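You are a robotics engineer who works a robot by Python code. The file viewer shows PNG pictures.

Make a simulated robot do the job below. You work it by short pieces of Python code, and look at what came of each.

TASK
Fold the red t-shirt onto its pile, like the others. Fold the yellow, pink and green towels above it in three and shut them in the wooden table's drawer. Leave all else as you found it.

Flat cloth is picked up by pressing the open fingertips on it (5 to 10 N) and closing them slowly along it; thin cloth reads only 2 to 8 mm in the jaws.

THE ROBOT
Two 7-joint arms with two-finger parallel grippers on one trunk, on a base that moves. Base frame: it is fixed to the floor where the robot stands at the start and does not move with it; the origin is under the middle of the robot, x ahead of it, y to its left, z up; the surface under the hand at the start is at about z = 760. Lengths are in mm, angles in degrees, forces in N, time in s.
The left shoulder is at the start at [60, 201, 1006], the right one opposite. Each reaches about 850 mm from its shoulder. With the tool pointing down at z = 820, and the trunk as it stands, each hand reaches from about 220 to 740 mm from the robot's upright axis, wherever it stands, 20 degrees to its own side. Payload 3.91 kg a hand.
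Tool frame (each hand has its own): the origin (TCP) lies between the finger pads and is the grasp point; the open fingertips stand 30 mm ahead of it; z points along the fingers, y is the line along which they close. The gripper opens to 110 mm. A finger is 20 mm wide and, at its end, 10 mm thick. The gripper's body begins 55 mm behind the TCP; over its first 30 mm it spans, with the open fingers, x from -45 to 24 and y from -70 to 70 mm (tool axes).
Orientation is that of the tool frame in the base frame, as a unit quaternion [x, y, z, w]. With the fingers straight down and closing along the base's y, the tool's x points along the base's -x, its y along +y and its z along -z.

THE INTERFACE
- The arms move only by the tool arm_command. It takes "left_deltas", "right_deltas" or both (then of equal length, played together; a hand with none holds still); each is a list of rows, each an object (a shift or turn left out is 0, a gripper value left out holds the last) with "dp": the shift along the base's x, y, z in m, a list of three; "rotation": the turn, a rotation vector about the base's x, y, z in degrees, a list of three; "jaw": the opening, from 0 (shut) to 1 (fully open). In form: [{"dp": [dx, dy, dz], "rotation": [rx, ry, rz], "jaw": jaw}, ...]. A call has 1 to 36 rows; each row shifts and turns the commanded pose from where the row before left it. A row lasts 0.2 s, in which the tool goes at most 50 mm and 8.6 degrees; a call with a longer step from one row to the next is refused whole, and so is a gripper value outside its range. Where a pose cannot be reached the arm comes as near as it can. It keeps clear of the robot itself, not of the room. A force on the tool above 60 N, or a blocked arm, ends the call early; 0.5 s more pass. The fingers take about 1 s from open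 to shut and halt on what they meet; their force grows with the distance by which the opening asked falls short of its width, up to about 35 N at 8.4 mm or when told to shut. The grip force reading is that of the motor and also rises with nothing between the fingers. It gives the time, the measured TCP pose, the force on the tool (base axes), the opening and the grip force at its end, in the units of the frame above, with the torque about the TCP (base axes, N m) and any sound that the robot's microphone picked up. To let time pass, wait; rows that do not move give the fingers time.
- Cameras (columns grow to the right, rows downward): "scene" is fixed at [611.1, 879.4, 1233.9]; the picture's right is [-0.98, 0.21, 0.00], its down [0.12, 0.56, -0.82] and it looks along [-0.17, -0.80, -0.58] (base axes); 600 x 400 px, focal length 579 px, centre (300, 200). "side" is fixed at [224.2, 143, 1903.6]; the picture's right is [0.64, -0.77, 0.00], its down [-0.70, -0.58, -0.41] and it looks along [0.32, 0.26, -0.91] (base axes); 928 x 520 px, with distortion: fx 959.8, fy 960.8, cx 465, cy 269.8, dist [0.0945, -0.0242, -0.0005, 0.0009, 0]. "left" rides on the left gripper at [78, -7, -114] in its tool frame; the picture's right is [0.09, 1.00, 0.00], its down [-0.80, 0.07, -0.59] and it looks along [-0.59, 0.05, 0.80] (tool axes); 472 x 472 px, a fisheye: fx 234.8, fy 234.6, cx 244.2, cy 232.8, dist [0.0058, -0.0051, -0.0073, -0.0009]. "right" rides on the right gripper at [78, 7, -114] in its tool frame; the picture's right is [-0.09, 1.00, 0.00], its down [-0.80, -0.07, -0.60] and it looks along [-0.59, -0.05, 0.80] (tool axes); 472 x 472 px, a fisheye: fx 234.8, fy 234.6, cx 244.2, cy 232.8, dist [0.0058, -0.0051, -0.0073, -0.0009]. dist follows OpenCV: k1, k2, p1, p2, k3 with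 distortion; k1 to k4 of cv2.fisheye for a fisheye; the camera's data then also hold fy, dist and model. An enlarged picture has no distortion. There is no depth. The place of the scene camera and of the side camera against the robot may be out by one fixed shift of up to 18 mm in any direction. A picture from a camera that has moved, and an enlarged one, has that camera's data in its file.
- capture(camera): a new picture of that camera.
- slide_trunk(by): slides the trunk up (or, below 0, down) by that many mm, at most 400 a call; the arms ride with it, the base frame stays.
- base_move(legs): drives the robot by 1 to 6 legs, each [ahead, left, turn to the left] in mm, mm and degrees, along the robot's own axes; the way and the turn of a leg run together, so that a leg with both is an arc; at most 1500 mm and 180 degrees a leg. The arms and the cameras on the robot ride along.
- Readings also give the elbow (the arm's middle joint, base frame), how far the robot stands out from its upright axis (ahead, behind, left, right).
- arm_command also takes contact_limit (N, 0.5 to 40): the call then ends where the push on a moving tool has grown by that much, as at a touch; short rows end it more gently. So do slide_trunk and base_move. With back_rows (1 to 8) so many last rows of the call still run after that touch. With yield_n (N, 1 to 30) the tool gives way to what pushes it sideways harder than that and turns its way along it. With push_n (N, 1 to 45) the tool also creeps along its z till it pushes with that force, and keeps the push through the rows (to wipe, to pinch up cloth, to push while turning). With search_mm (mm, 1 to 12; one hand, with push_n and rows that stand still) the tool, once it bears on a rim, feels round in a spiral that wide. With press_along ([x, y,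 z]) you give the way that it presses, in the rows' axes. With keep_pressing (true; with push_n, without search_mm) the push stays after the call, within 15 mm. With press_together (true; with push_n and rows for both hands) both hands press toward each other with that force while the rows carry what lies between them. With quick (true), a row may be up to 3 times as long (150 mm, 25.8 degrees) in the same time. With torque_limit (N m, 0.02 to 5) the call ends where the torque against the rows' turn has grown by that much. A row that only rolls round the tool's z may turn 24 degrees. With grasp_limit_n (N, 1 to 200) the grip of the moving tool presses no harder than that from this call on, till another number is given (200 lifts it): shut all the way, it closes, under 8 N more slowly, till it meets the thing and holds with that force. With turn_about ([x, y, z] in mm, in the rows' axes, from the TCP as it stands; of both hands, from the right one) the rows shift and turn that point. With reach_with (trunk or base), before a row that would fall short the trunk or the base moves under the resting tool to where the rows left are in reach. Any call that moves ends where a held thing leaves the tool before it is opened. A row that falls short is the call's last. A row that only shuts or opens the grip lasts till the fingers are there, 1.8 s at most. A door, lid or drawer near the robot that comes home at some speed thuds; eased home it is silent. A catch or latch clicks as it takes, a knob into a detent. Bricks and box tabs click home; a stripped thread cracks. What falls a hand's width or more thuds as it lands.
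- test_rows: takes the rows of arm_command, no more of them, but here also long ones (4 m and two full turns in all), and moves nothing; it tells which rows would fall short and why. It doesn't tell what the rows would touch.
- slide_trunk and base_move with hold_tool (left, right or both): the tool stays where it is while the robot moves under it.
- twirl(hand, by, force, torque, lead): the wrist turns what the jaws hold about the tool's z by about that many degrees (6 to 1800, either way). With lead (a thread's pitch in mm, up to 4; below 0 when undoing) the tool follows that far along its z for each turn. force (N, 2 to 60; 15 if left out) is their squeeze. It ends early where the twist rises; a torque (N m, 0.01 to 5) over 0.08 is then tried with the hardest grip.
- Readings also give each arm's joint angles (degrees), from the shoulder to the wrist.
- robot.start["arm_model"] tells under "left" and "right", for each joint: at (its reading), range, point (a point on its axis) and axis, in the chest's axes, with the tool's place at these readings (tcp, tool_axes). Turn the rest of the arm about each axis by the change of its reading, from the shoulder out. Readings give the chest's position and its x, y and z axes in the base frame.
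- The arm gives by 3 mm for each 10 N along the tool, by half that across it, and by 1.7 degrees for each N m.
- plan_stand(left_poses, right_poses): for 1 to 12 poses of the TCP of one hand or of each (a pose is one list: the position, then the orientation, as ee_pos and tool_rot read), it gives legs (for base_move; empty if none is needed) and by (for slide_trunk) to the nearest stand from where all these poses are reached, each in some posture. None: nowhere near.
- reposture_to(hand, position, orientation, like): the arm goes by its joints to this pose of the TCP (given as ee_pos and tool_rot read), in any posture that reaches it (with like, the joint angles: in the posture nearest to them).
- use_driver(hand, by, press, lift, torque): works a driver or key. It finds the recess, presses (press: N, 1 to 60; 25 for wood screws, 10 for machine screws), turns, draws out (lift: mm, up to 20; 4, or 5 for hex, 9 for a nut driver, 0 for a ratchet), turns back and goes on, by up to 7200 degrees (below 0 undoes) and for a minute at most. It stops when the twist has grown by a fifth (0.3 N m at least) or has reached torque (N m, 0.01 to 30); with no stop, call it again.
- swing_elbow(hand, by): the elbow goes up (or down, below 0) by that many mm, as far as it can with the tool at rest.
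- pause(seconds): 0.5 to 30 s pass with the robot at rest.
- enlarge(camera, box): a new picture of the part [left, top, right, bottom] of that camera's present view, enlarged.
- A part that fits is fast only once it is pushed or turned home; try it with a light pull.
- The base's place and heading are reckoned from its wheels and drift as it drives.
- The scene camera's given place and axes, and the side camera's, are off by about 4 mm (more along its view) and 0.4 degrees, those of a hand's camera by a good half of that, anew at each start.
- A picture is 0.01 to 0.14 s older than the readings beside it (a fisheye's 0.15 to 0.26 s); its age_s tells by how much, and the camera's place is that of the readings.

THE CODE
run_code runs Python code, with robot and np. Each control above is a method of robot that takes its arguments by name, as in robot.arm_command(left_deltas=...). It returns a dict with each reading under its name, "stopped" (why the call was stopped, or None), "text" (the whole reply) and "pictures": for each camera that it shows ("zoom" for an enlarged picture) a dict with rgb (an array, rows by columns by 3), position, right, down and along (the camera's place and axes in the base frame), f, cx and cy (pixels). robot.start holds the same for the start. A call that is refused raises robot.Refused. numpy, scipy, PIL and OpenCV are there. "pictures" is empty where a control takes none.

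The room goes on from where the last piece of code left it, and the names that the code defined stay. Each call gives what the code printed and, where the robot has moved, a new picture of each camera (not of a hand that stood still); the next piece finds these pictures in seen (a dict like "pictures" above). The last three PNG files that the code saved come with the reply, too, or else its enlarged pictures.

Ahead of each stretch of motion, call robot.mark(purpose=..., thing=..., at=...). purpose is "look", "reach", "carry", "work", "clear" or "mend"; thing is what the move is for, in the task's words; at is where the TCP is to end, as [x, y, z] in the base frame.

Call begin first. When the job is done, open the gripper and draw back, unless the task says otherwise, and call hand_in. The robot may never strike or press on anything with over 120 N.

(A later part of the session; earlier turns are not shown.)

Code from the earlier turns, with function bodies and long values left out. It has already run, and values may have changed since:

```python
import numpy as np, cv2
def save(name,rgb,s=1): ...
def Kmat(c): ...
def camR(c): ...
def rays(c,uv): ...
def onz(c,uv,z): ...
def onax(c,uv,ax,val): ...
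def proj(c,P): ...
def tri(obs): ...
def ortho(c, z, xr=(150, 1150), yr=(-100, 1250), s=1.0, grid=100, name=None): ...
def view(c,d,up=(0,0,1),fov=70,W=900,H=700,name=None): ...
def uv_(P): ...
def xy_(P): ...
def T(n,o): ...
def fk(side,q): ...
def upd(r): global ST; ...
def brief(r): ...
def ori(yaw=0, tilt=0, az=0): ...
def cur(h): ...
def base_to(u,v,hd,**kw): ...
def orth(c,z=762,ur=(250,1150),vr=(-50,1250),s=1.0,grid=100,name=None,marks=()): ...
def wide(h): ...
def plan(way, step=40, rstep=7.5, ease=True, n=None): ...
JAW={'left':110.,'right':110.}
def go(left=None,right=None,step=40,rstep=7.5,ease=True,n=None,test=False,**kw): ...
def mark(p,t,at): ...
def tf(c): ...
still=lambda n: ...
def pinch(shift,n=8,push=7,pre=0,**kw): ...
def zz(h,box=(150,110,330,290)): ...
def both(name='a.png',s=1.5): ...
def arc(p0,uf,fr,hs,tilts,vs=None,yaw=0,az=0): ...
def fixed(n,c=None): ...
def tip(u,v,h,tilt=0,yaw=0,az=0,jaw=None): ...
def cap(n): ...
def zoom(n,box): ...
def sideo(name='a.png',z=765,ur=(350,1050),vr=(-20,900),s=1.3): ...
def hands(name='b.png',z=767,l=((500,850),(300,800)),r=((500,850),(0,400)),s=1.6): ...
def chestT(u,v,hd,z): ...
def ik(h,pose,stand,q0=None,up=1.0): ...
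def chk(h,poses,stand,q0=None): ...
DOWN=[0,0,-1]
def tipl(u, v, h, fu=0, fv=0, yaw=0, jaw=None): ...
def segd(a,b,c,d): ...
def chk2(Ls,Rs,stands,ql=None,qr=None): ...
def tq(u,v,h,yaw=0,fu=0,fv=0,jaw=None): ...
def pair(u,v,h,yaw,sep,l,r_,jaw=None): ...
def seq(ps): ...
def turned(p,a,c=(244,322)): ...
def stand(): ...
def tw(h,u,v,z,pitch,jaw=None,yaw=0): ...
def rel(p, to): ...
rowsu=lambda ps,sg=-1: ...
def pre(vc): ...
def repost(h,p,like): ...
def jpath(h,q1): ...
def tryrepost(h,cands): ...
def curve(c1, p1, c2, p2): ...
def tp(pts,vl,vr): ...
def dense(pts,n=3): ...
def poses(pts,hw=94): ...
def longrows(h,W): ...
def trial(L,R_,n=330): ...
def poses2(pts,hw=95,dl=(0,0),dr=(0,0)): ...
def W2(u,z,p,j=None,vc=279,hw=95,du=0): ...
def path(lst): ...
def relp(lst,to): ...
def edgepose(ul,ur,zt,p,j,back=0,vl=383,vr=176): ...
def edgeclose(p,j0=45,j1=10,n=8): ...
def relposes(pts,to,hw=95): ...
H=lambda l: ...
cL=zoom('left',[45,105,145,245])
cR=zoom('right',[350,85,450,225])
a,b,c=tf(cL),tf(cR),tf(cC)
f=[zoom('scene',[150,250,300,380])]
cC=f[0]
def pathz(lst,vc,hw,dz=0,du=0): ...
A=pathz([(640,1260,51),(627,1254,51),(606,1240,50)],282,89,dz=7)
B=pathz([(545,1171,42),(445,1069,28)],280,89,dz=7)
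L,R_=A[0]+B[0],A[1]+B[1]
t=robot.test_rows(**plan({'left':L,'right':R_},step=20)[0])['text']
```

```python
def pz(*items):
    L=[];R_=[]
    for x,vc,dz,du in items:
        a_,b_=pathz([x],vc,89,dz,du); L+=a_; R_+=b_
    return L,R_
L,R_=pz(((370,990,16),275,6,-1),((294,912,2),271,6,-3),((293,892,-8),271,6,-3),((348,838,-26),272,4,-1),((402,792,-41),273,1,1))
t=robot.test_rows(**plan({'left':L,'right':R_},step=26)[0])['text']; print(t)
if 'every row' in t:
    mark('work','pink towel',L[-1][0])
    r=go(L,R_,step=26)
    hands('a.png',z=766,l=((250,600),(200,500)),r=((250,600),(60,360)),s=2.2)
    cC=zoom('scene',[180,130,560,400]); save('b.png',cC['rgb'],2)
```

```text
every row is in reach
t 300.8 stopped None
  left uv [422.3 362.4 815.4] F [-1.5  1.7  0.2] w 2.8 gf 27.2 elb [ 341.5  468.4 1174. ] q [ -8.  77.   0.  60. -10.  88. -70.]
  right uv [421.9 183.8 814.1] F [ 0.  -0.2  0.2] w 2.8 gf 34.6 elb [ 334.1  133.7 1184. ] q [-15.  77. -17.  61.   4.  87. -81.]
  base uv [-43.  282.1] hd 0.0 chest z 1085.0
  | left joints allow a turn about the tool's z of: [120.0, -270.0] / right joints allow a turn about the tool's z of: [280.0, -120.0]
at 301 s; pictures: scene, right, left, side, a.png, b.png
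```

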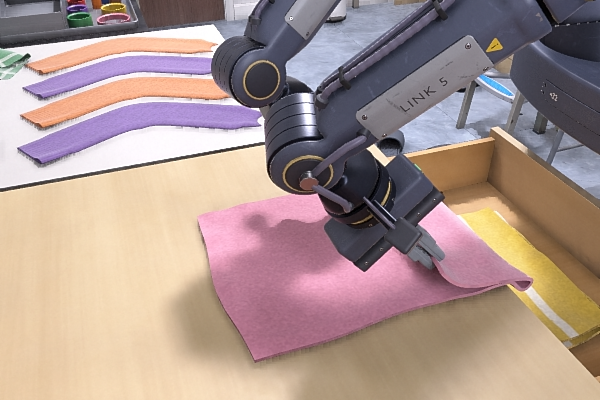

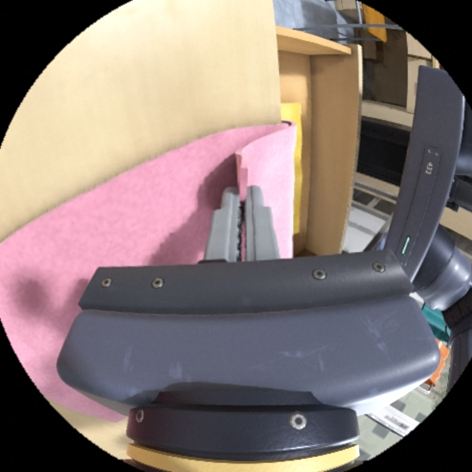

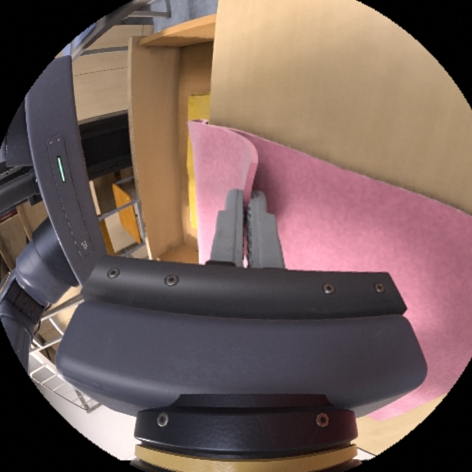

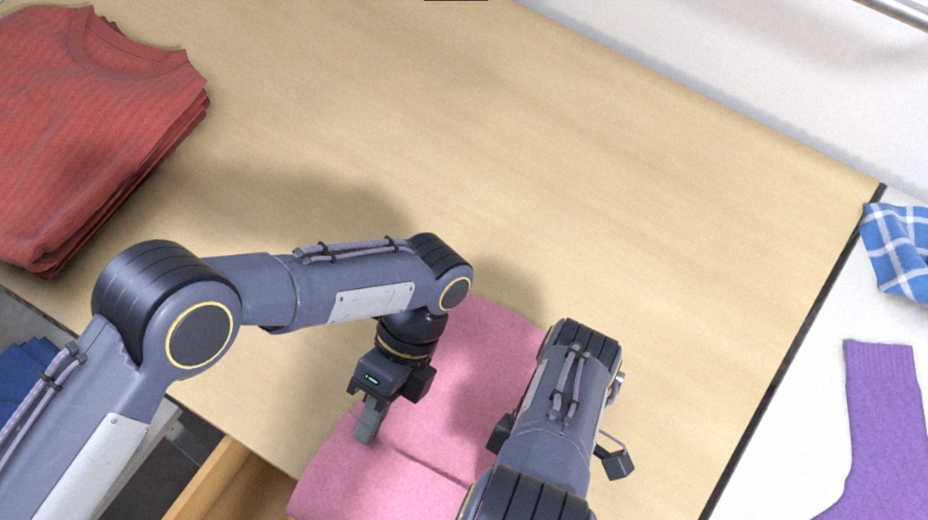

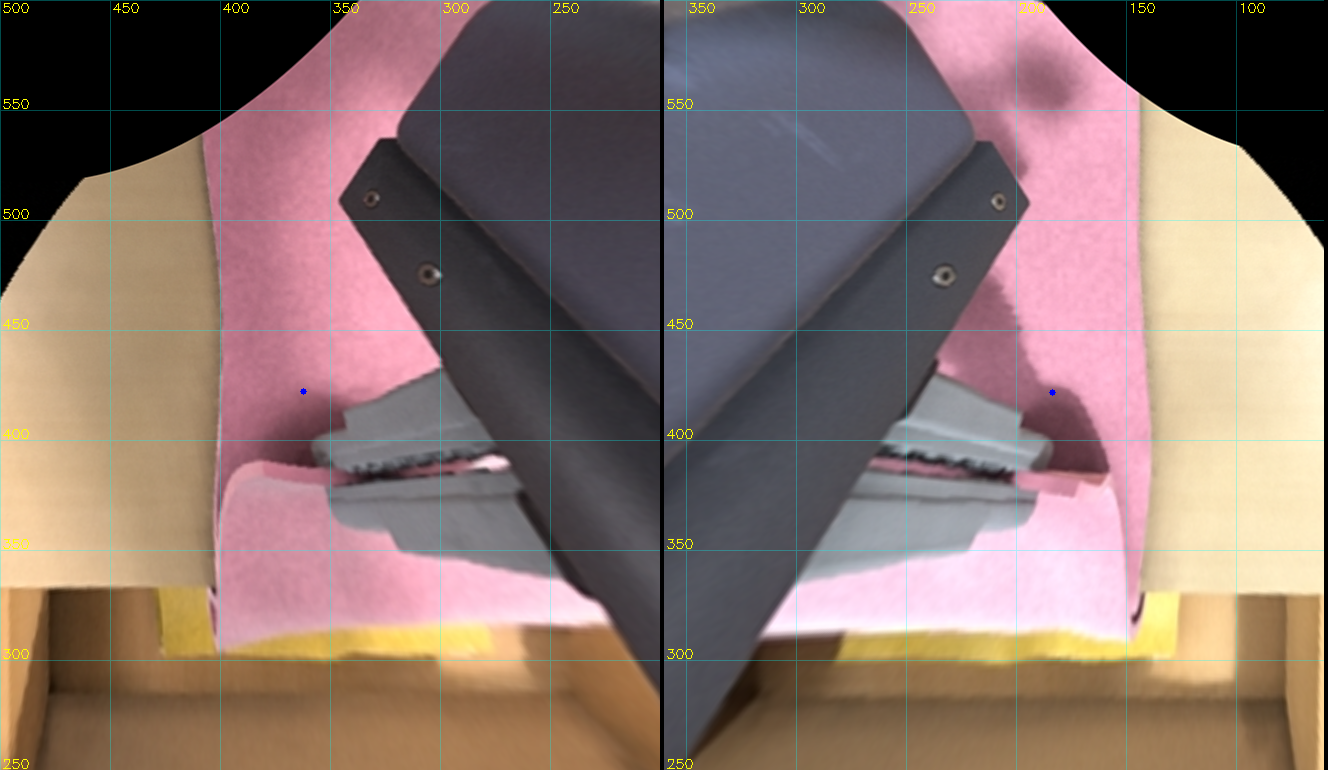

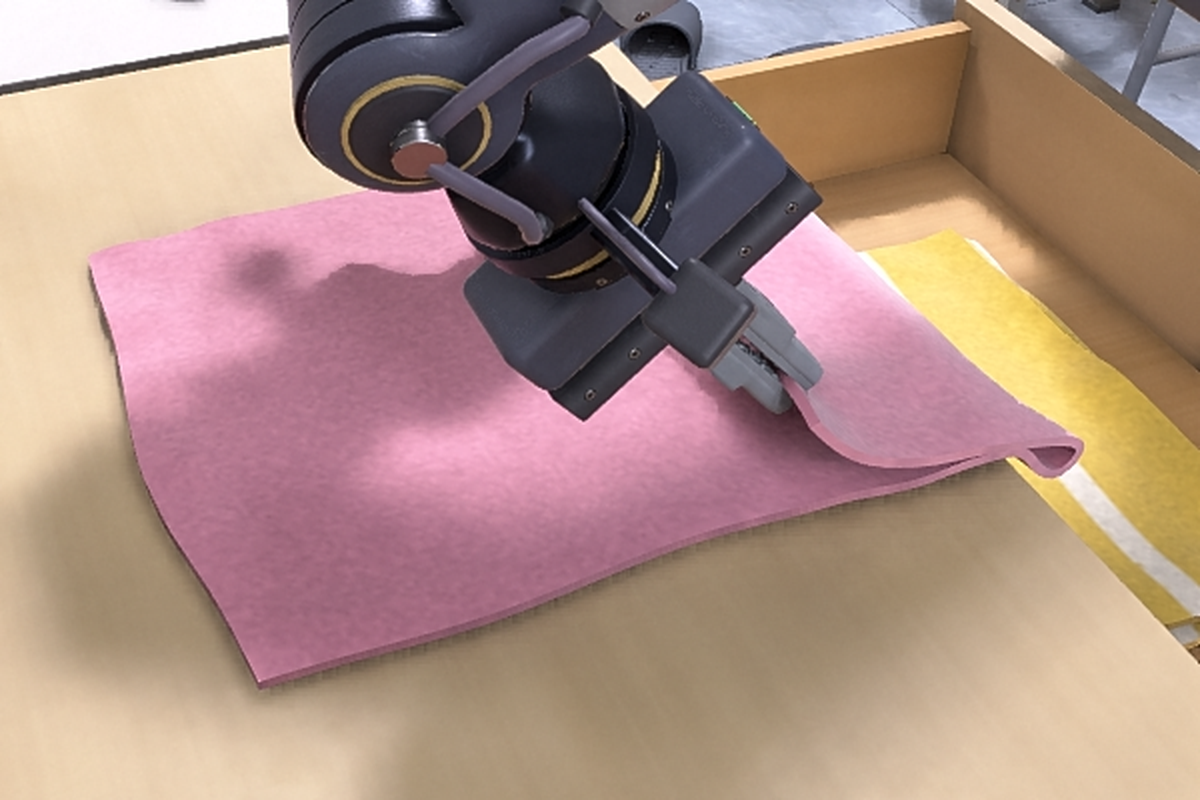

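```python
K=dict(vc=271,hw=90)
mark('work','pink towel',W2(431,779,-43,**K)[0][0])
r=go(*path([(431,779,-43,0,K)]),step=12)
L,R_=path([(434,781,-42,20,K),(458,780,-36,20,K),(500,783,-28,24,K),(575,797,-14,36,dict(vc=275,hw=90)),(618,788,-5,38,dict(vc=277,hw=90,du=-2))])
mark('clear','pink towel',L[2][0])
out,J=plan({'left':L[:1],'right':R_[:1]},n=3,ease=False)
for k in out: out[k]+=still(1)
r=brief(robot.arm_command(**out)); JAW.update(J)
t=robot.test_rows(**plan({'left':L[1:],'right':R_[1:]},step=24)[0])['text']; print(t)
mark('reach','pink towel',L[-1][0])
r=go(L[1:],R_[1:],step=24)
hands('a.png',z=765,l=((250,700),(200,500)),r=((250,700),(60,360)),s=1.8)
cC=zoom('scene',[180,130,560,400]); save('b.png',cC['rgb'],2)
```

```text
t 302.2 stopped None
  left uv [451.9 360.3 801.2] F [-1.2  1.8  0.4] w 2.8 gf 26.9 elb [ 350.2  457.2 1131. ] q [ -7.  84.   0.  46. -10.  96. -72.]
  right uv [451.7 180.9 800.7] F [-0.4 -0.1 -0.1] w 2.8 gf 34.6 elb [ 344.   132.5 1143. ] q [-12.  84. -17.  47.   4.  95. -81.]
  base uv [-43.  282.1] hd 0.0 chest z 1085.0
  | left joints allow a turn about the tool's z of: [110.0, -270.0] / right joints allow a turn about the tool's z of: [270.0, -100.0]
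t 303.3 stopped None
  left uv [454.1 361.3 802.9] F [-1.2  1.8  0.3] w 20.0 gf 0.0 elb [ 350.2  457.2 1130. ] q [ -7.  84.   0.  45. -10.  96. -72.]
  right uv [453.8 181.2 803.7] F [ 0.  -0.1 -0.1] w 19.8 gf 0.0 elb [ 343.9  131.5 1146. ] q [-12.  83. -17.  47.   4.  94. -81.]
  base uv [-43.  282.1] hd 0.0 chest z 1085.0
  | left joints allow a turn about the tool's z of: [110.0, -270.0] / right joints allow a turn about the tool's z of: [270.0, -100.0]
every row is in reach
t 306.3 stopped None
  left uv [620.3 366.6 817.5] F [0.4 0.1 0.6] w 37.0 gf 0.1 elb [ 349.5  443.2 1125. ] q [ -9.  86.  -3.  27. -17.  76. -75.]
  right uv [621.8 186.9 817.4] F [-0.1 -0.1  0. ] w 36.8 gf 0.1 elb [ 346.5  136.2 1124. ] q [-11.  87. -18.  25.  -1.  76. -80.]
  base uv [-43.  282.1] hd 0.0 chest z 1085.0
  | left joints allow a turn about the tool's z of: [100.0, -250.0] / right joints allow a turn about the tool's z of: [260.0, -90.0]
at 306 s; pictures: scene, right, left, side, a.png, b.png
```

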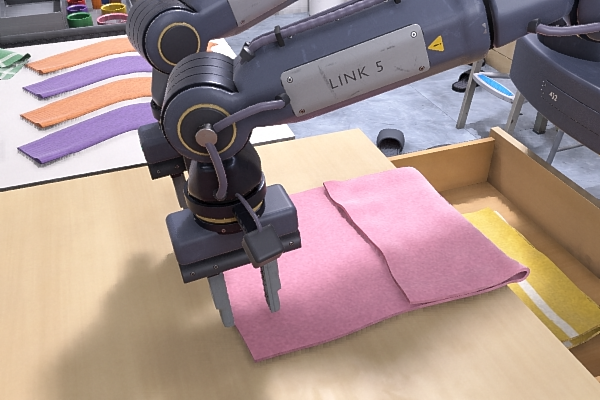

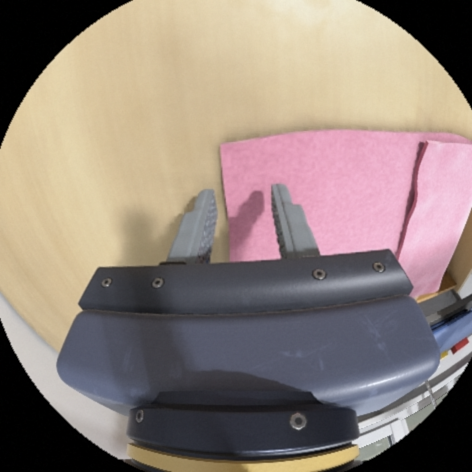

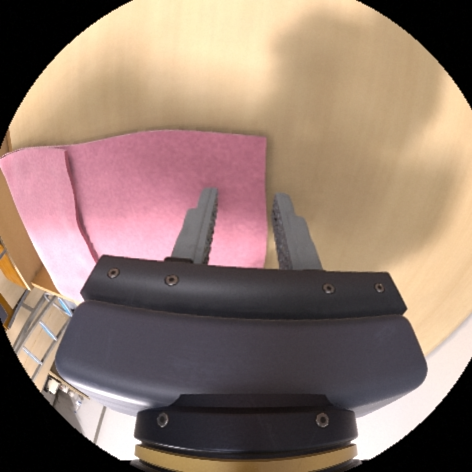

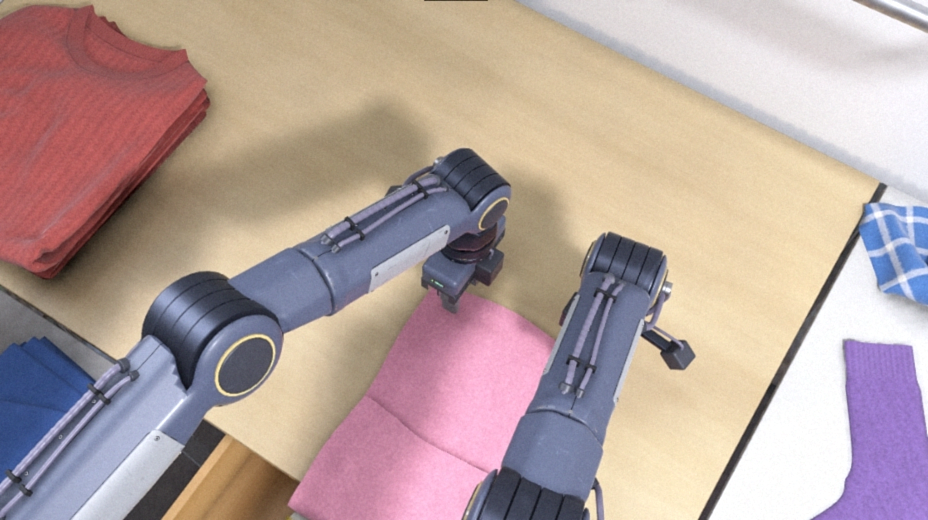

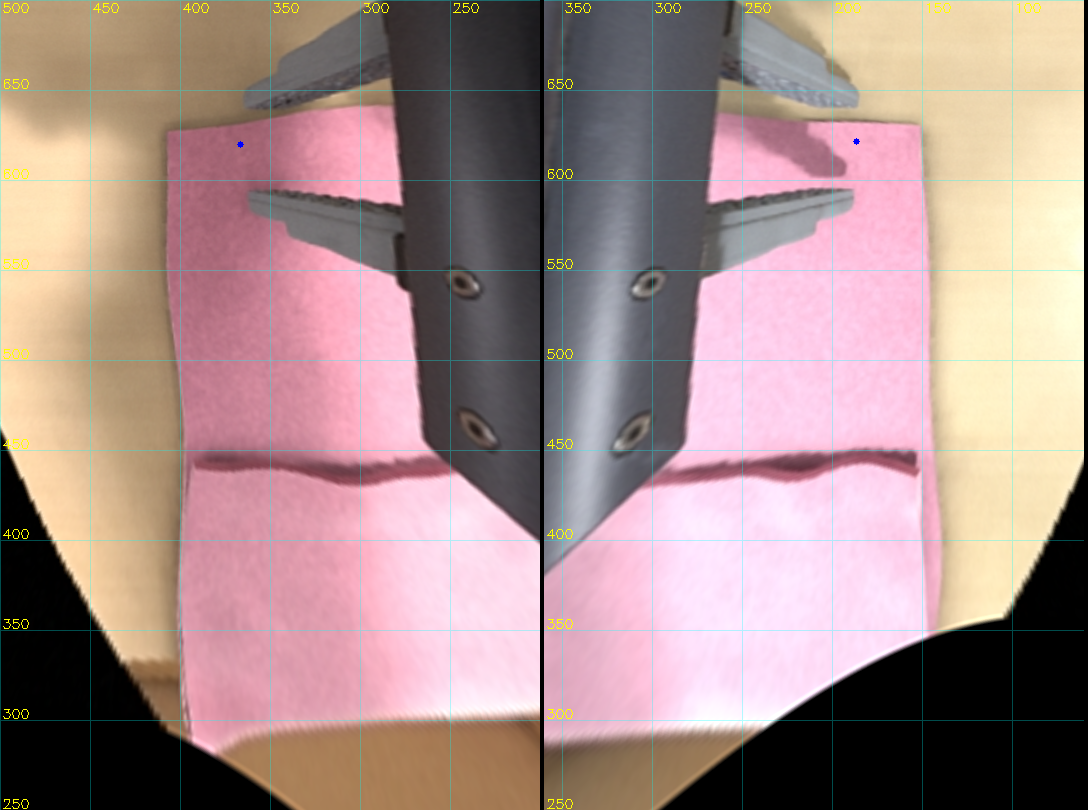

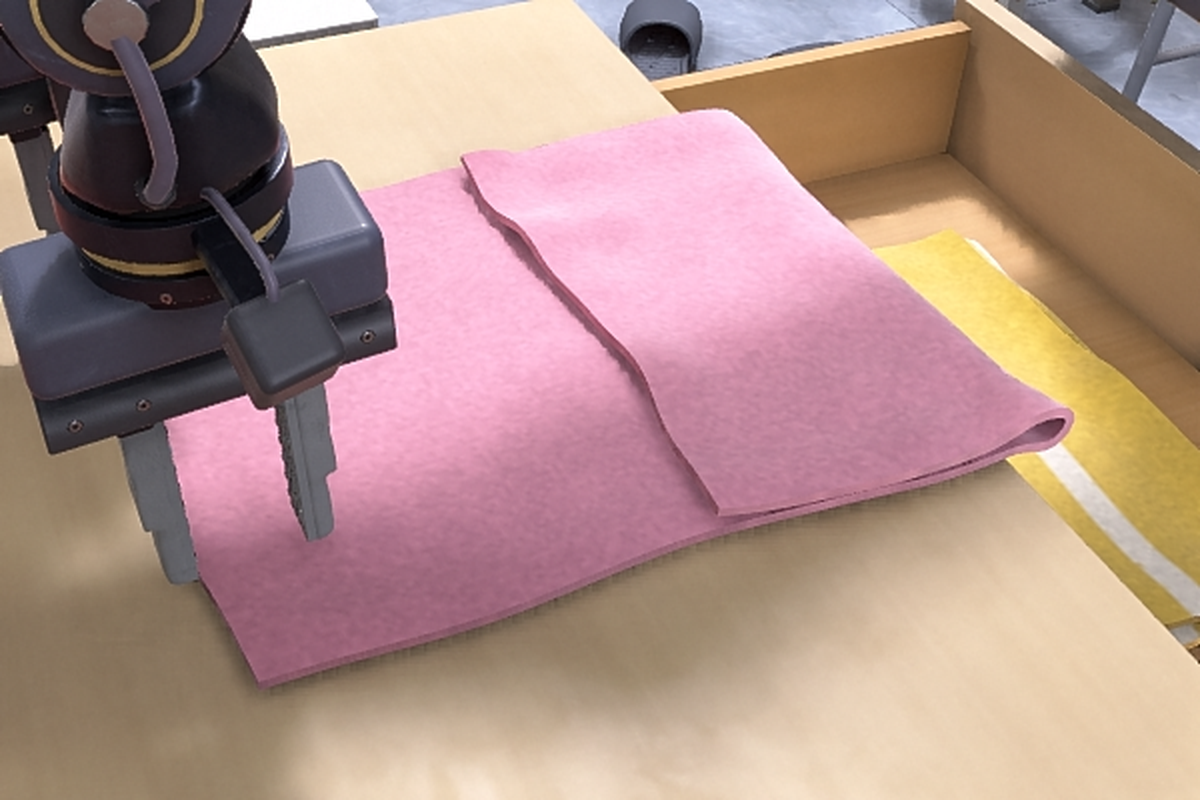

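```python
K=dict(vc=277,hw=90)
L,R_=path([(618,766.5,-4,36,dict(vc=277,hw=90,du=1))])
mark('reach','pink towel',L[-1][0])
r=go(L,R_,step=9)
r=pinch({'left':(-16,0,0),'right':(-16,0,0)},n=8,push=7,pre=4,press_along=DOWN)
both('a.png',1.8)
```

```text
t 307.5 stopped None
  left uv [620.5 366.7 796.2] F [0.4 0.2 0.7] w 37.0 gf 0.0 elb [ 350.6  444.1 1116. ] q [ -8.  87.  -3.  28. -17.  72. -75.]
  right uv [619.  186.6 796.9] F [-0.1 -0.1  0. ] w 36.8 gf 0.0 elb [ 346.5  136.2 1124. ] q [-11.  87. -18.  29.  -1.  71. -80.]
  base uv [-43.  282.1] hd 0.0 chest z 1085.0
  | left joints allow a turn about the tool's z of: [100.0, -260.0] / right joints allow a turn about the tool's z of: [260.0, -100.0]
t 310.7 stopped None
  left uv [605.  367.3 793.6] F [1.7 0.  6.7] w 4.4 gf 34.8 elb [ 348.2  449.4 1138. ] q [ -9.  84.  -3.  37. -18.  67. -73.]
  right uv [604.3 186.8 792.5] F [ 1.9 -0.5  6.8] w 5.6 gf 6.6 elb [ 343.5  136.6 1145. ] q [-12.  84. -18.  38.  -1.  66. -80.]
  base uv [-42.9 282.1] hd 0.0 chest z 1085.0
  | left joints allow a turn about the tool's z of: [100.0, -260.0] / right joints allow a turn about the tool's z of: [260.0, -100.0]
at 311 s; pictures: scene, right, left, side, a.png
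```

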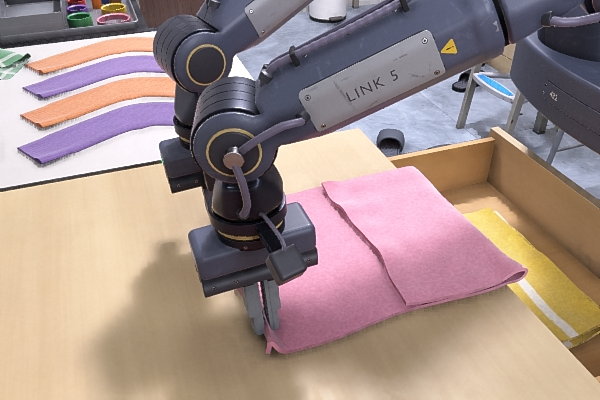

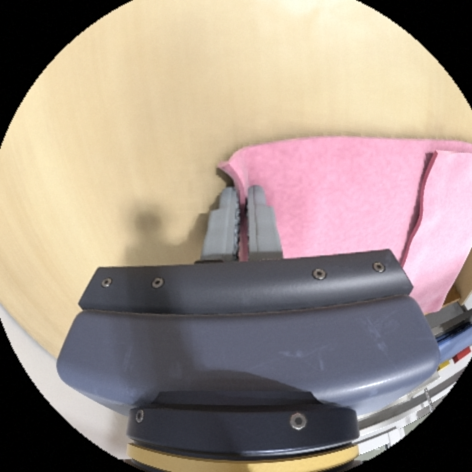

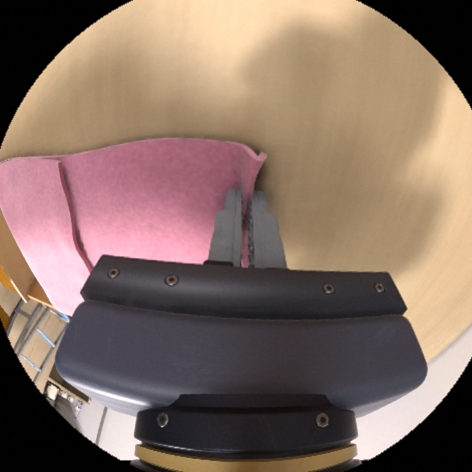

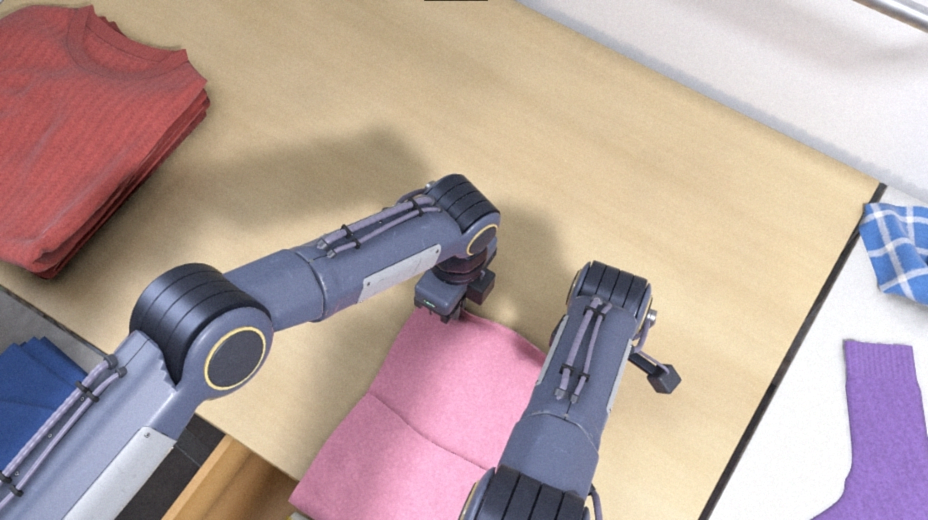

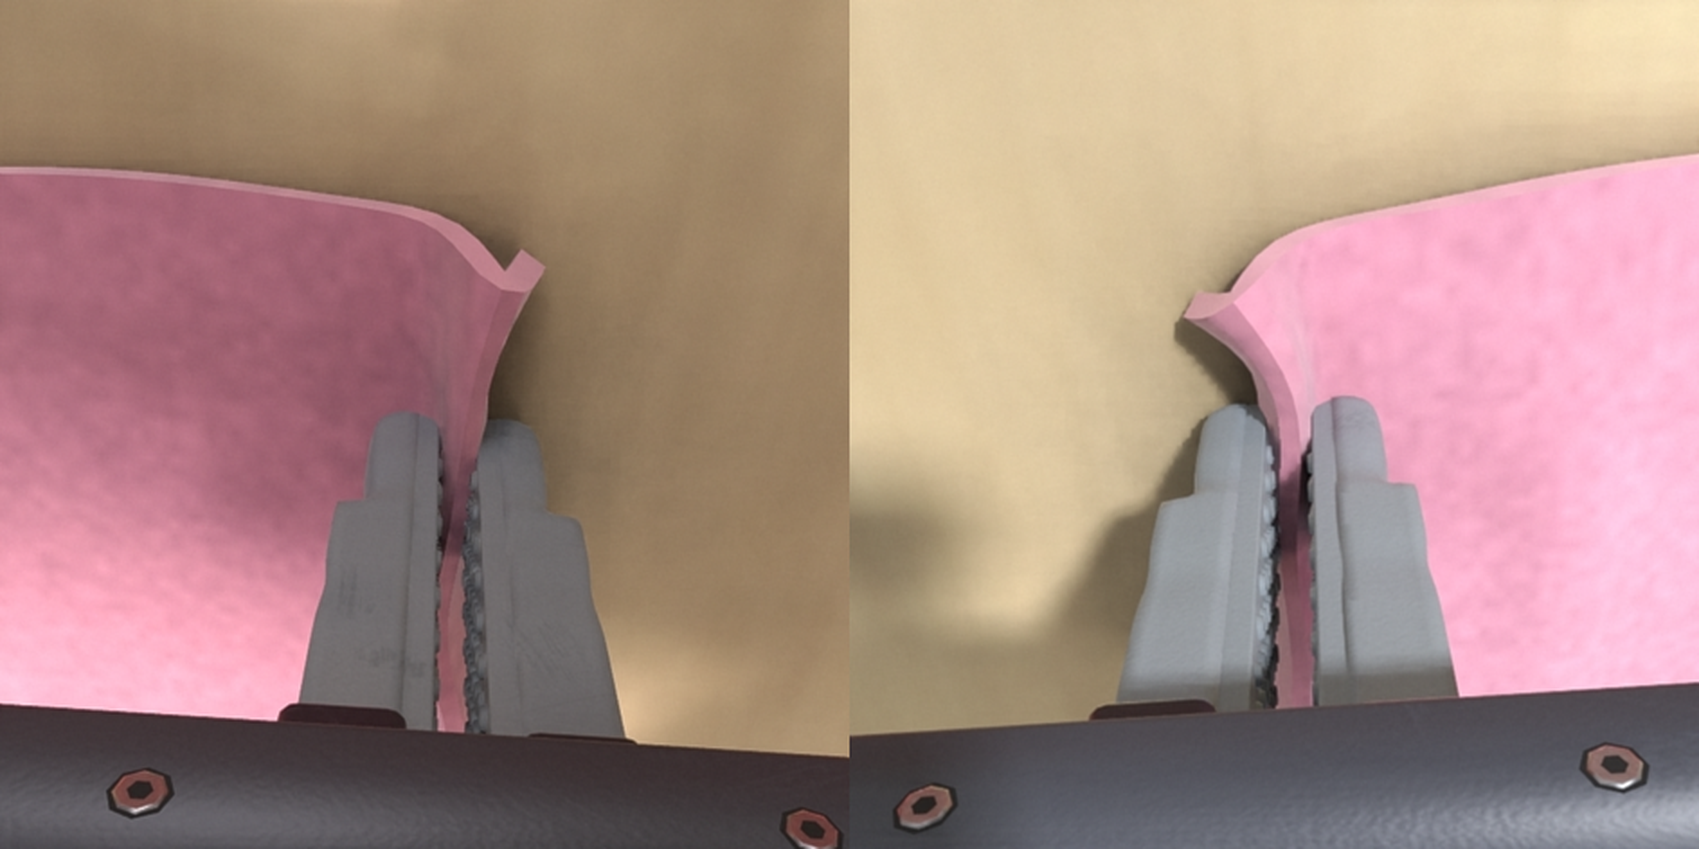

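```python
k=lambda vc:dict(vc=vc,hw=90)
L,R_=path([(587,785,-6,None,k(277)),(540,830,-4,None,k(276)),(483,885,6,None,k(274)),(454,887,18,None,k(273)),(408,842,32,None,k(272)),(364,800,41,None,k(271)),(336,785,41,None,k(270))])
t=robot.test_rows(**plan({'left':L,'right':R_},step=24)[0])['text']; print(t)
if 'every row' in t:
    mark('work','pink towel',L[-1][0])
    r=go(L,R_,step=24)
    hands('a.png',z=772,l=((250,560),(200,500)),r=((250,560),(60,360)),s=2.2)
    cC=zoom('scene',[260,130,560,350]); save('b.png',cC['rgb'],2)
```

```text
every row is in reach
t 316.9 stopped None
  left uv [314.7 360.1 804.2] F [ 1.8 -1.5  0.5] w 4.0 gf 35.2 elb [ 307.3  412.2 1241. ] q [ -22.   69.    1.  137.   34.  -66. -100.]
  right uv [315.1 181.1 804.3] F [0.1 0.4 0. ] w 5.4 gf 6.2 elb [ 190.2  330.  1234. ] q [-58.  81. -34. 139.  13. -50. -52.]
  base uv [-43.  282.1] hd 0.0 chest z 1085.1
  | left joints allow a turn about the tool's z of: [0.0, -360.0] / right joints allow a turn about the tool's z of: [360.0, 0.0]
at 317 s; pictures: scene, right, left, side, a.png, b.png
```

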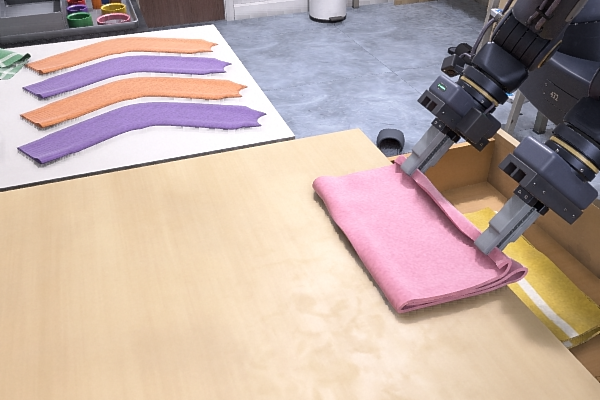

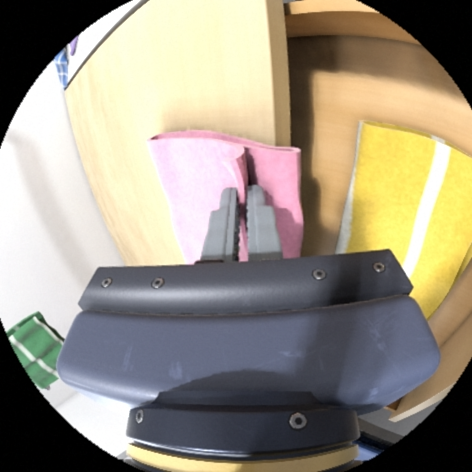

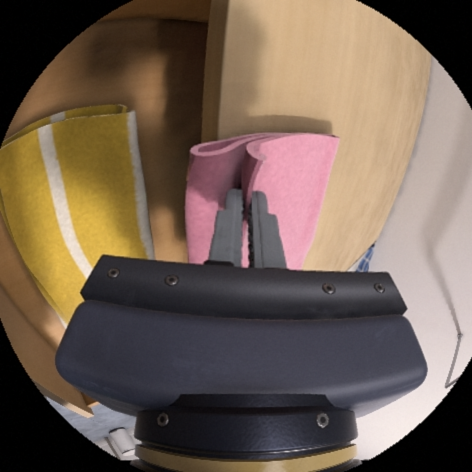

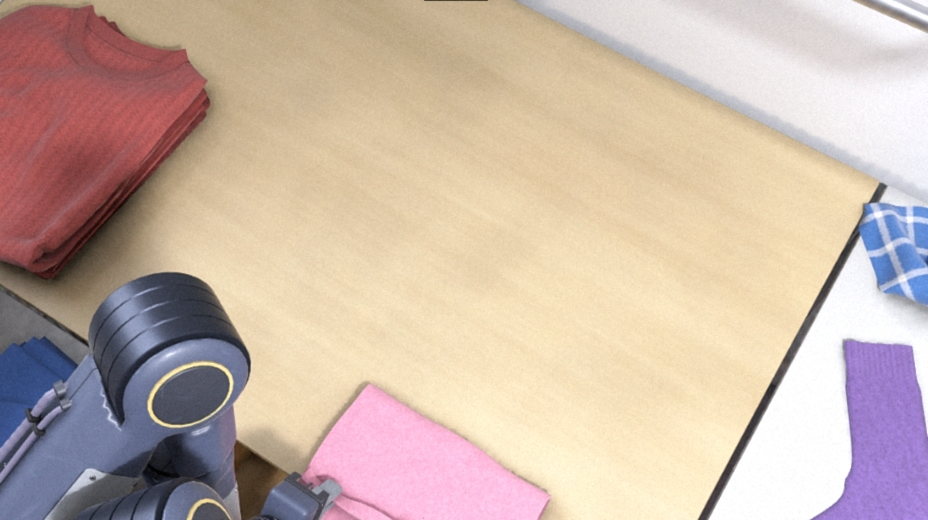

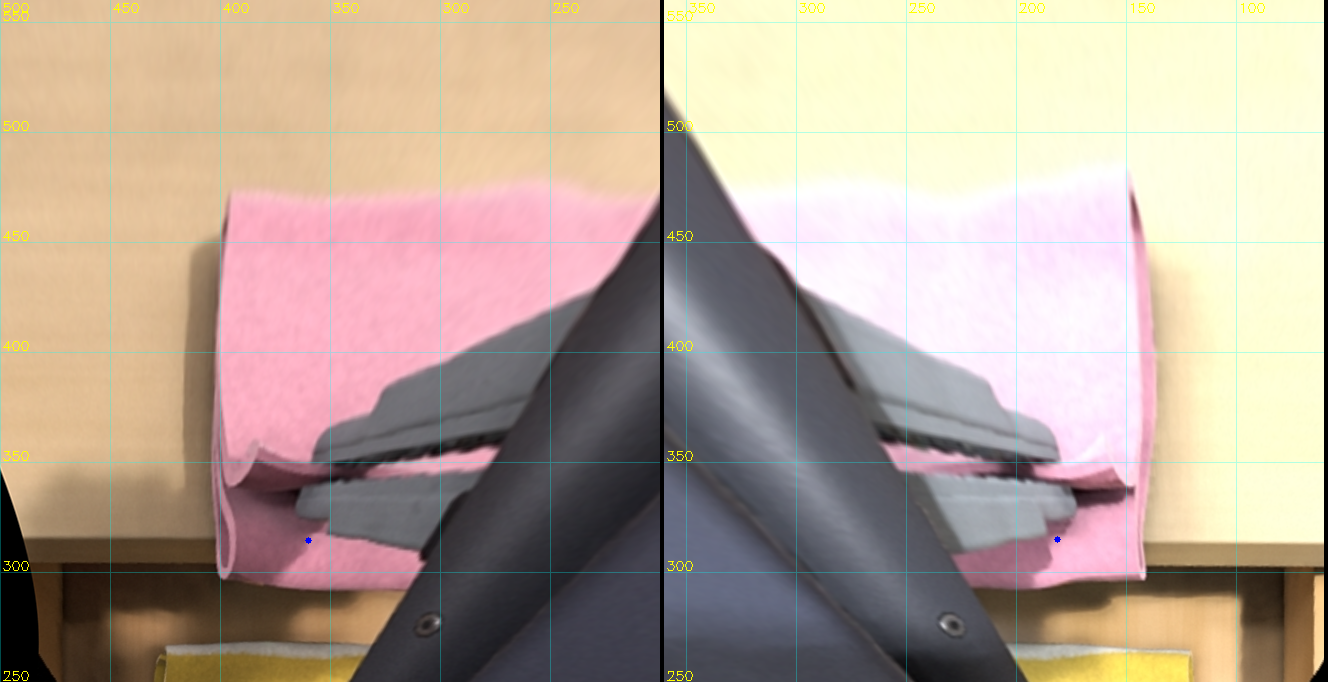

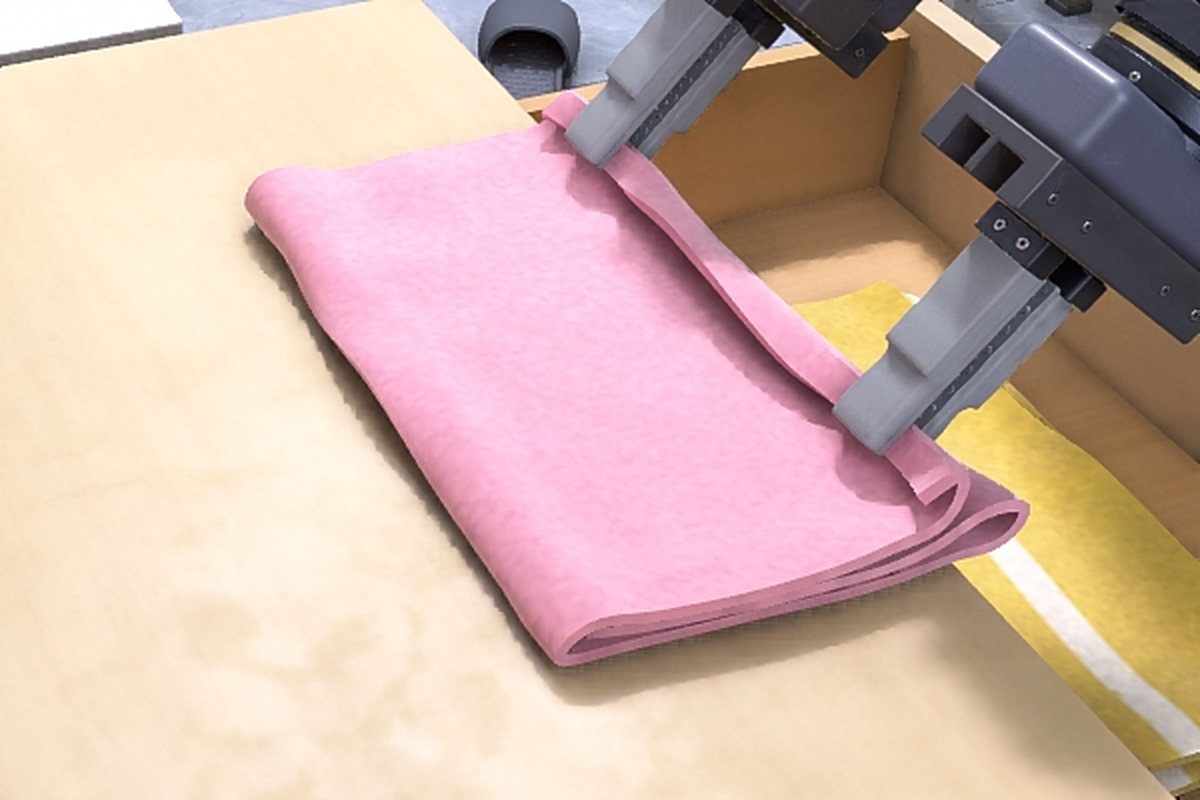

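```python
K=k(270)
mark('clear','pink towel',W2(334,783,38,**K)[0][0])
L,R_=path([(334,784,38,18,K)])
out,J=plan({'left':L,'right':R_},n=3,ease=False)
for q in out: out[q]+=still(1)
r=brief(robot.arm_command(**out)); JAW.update(J)
L,R_=path([(341,782,20,26,K),(332,780,10,26,K)])
t=robot.test_rows(**plan({'left':L,'right':R_},step=12)[0])['text']; print(t)
if 'every row' in t:
    mark('work','pink towel',W2(236,780,10,**K)[0][0])
    r=go(L,R_,step=12)
    r=base_to(-140,282,0)
    cC=zoom('scene',[260,130,560,350]); save('b.png',cC['rgb'],2)
    cL=cap('left'); cR=cap('right'); a,b=tf(cL),tf(cR); print(a['position'],b['position'])
    save('a.png',np.hstack([orth(cL,z=760,ur=(40,400),vr=(250,560),s=2.4,grid=25),orth(cR,z=760,ur=(40,400),vr=(0,310),s=2.4,grid=25)]),1)
    save('c.png',np.hstack([orth(cL,z=650,ur=(40,380),vr=(250,560),s=2.2,grid=25),orth(cR,z=650,ur=(40,380),vr=(0,310),s=2.2,grid=25)]),1)
```

```text
t 318.0 stopped None
  left uv [315.8 360.6 807.6] F [ 1.9 -1.6  0.5] w 18.0 gf 0.1 elb [ 302.2  419.9 1253. ] q [ -22.   66.    1.  137.   35.  -61. -102.]
  right uv [315.6 179.4 807.4] F [-0.4  0.1 -0.4] w 18.4 gf 0.1 elb [ 194.6  316.4 1250. ] q [-57.  77. -35. 139.  10. -46. -52.]
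  base uv [-43.  282.1] hd 0.0 chest z 1085.1
  | left joints allow a turn about the tool's z of: [10.0, -360.0] / right joints allow a turn about the tool's z of: [360.0, -10.0]
every row is in reach
t 319.5 stopped None
  left uv [327.6 358.6 809.8] F [ 1.  -0.7  0.6] w 26.2 gf 0.1 elb [ 205.9  318.  1310. ] q [ -51.   63.  -36.  123.   82.    9. -142.]
  right uv [327.  180.1 809.9] F [-0.3  0.  -0.1] w 25.4 gf 0.1 elb [ 236.5  183.2 1320. ] q [-39.  57. -27. 125. -13.  -1. -56.]
  base uv [-43.  282.1] hd 0.0 chest z 1084.9
  | left joints allow a turn about the tool's z of: [190.0, -120.0] / right joints allow a turn about the tool's z of: [330.0, -150.0]
leg [-97.   -0.1   0. ]
t 321.0 stopped None
  left uv [231.2 358.1 809.4] F [ 0.8 -0.6  0.9] w 26.2 gf 0.1 elb [ 110.1  317.8 1310. ] q [ -51.   63.  -36.  123.   82.    9. -142.]
  right uv [230.4 178.9 809.3] F [-0.1 -0.1 -0.1] w 25.4 gf 0.1 elb [ 140.6  182.  1319. ] q [-38.  57. -27. 125. -13.  -1. -56.]
  base uv [-138.8  284.4] hd -0.2 chest z 1085.0
[204.7 434.5 920.9] [202.9 101.5 920.6]
at 321 s; pictures: scene, right, left, side, b.png, a.png, c.png
```

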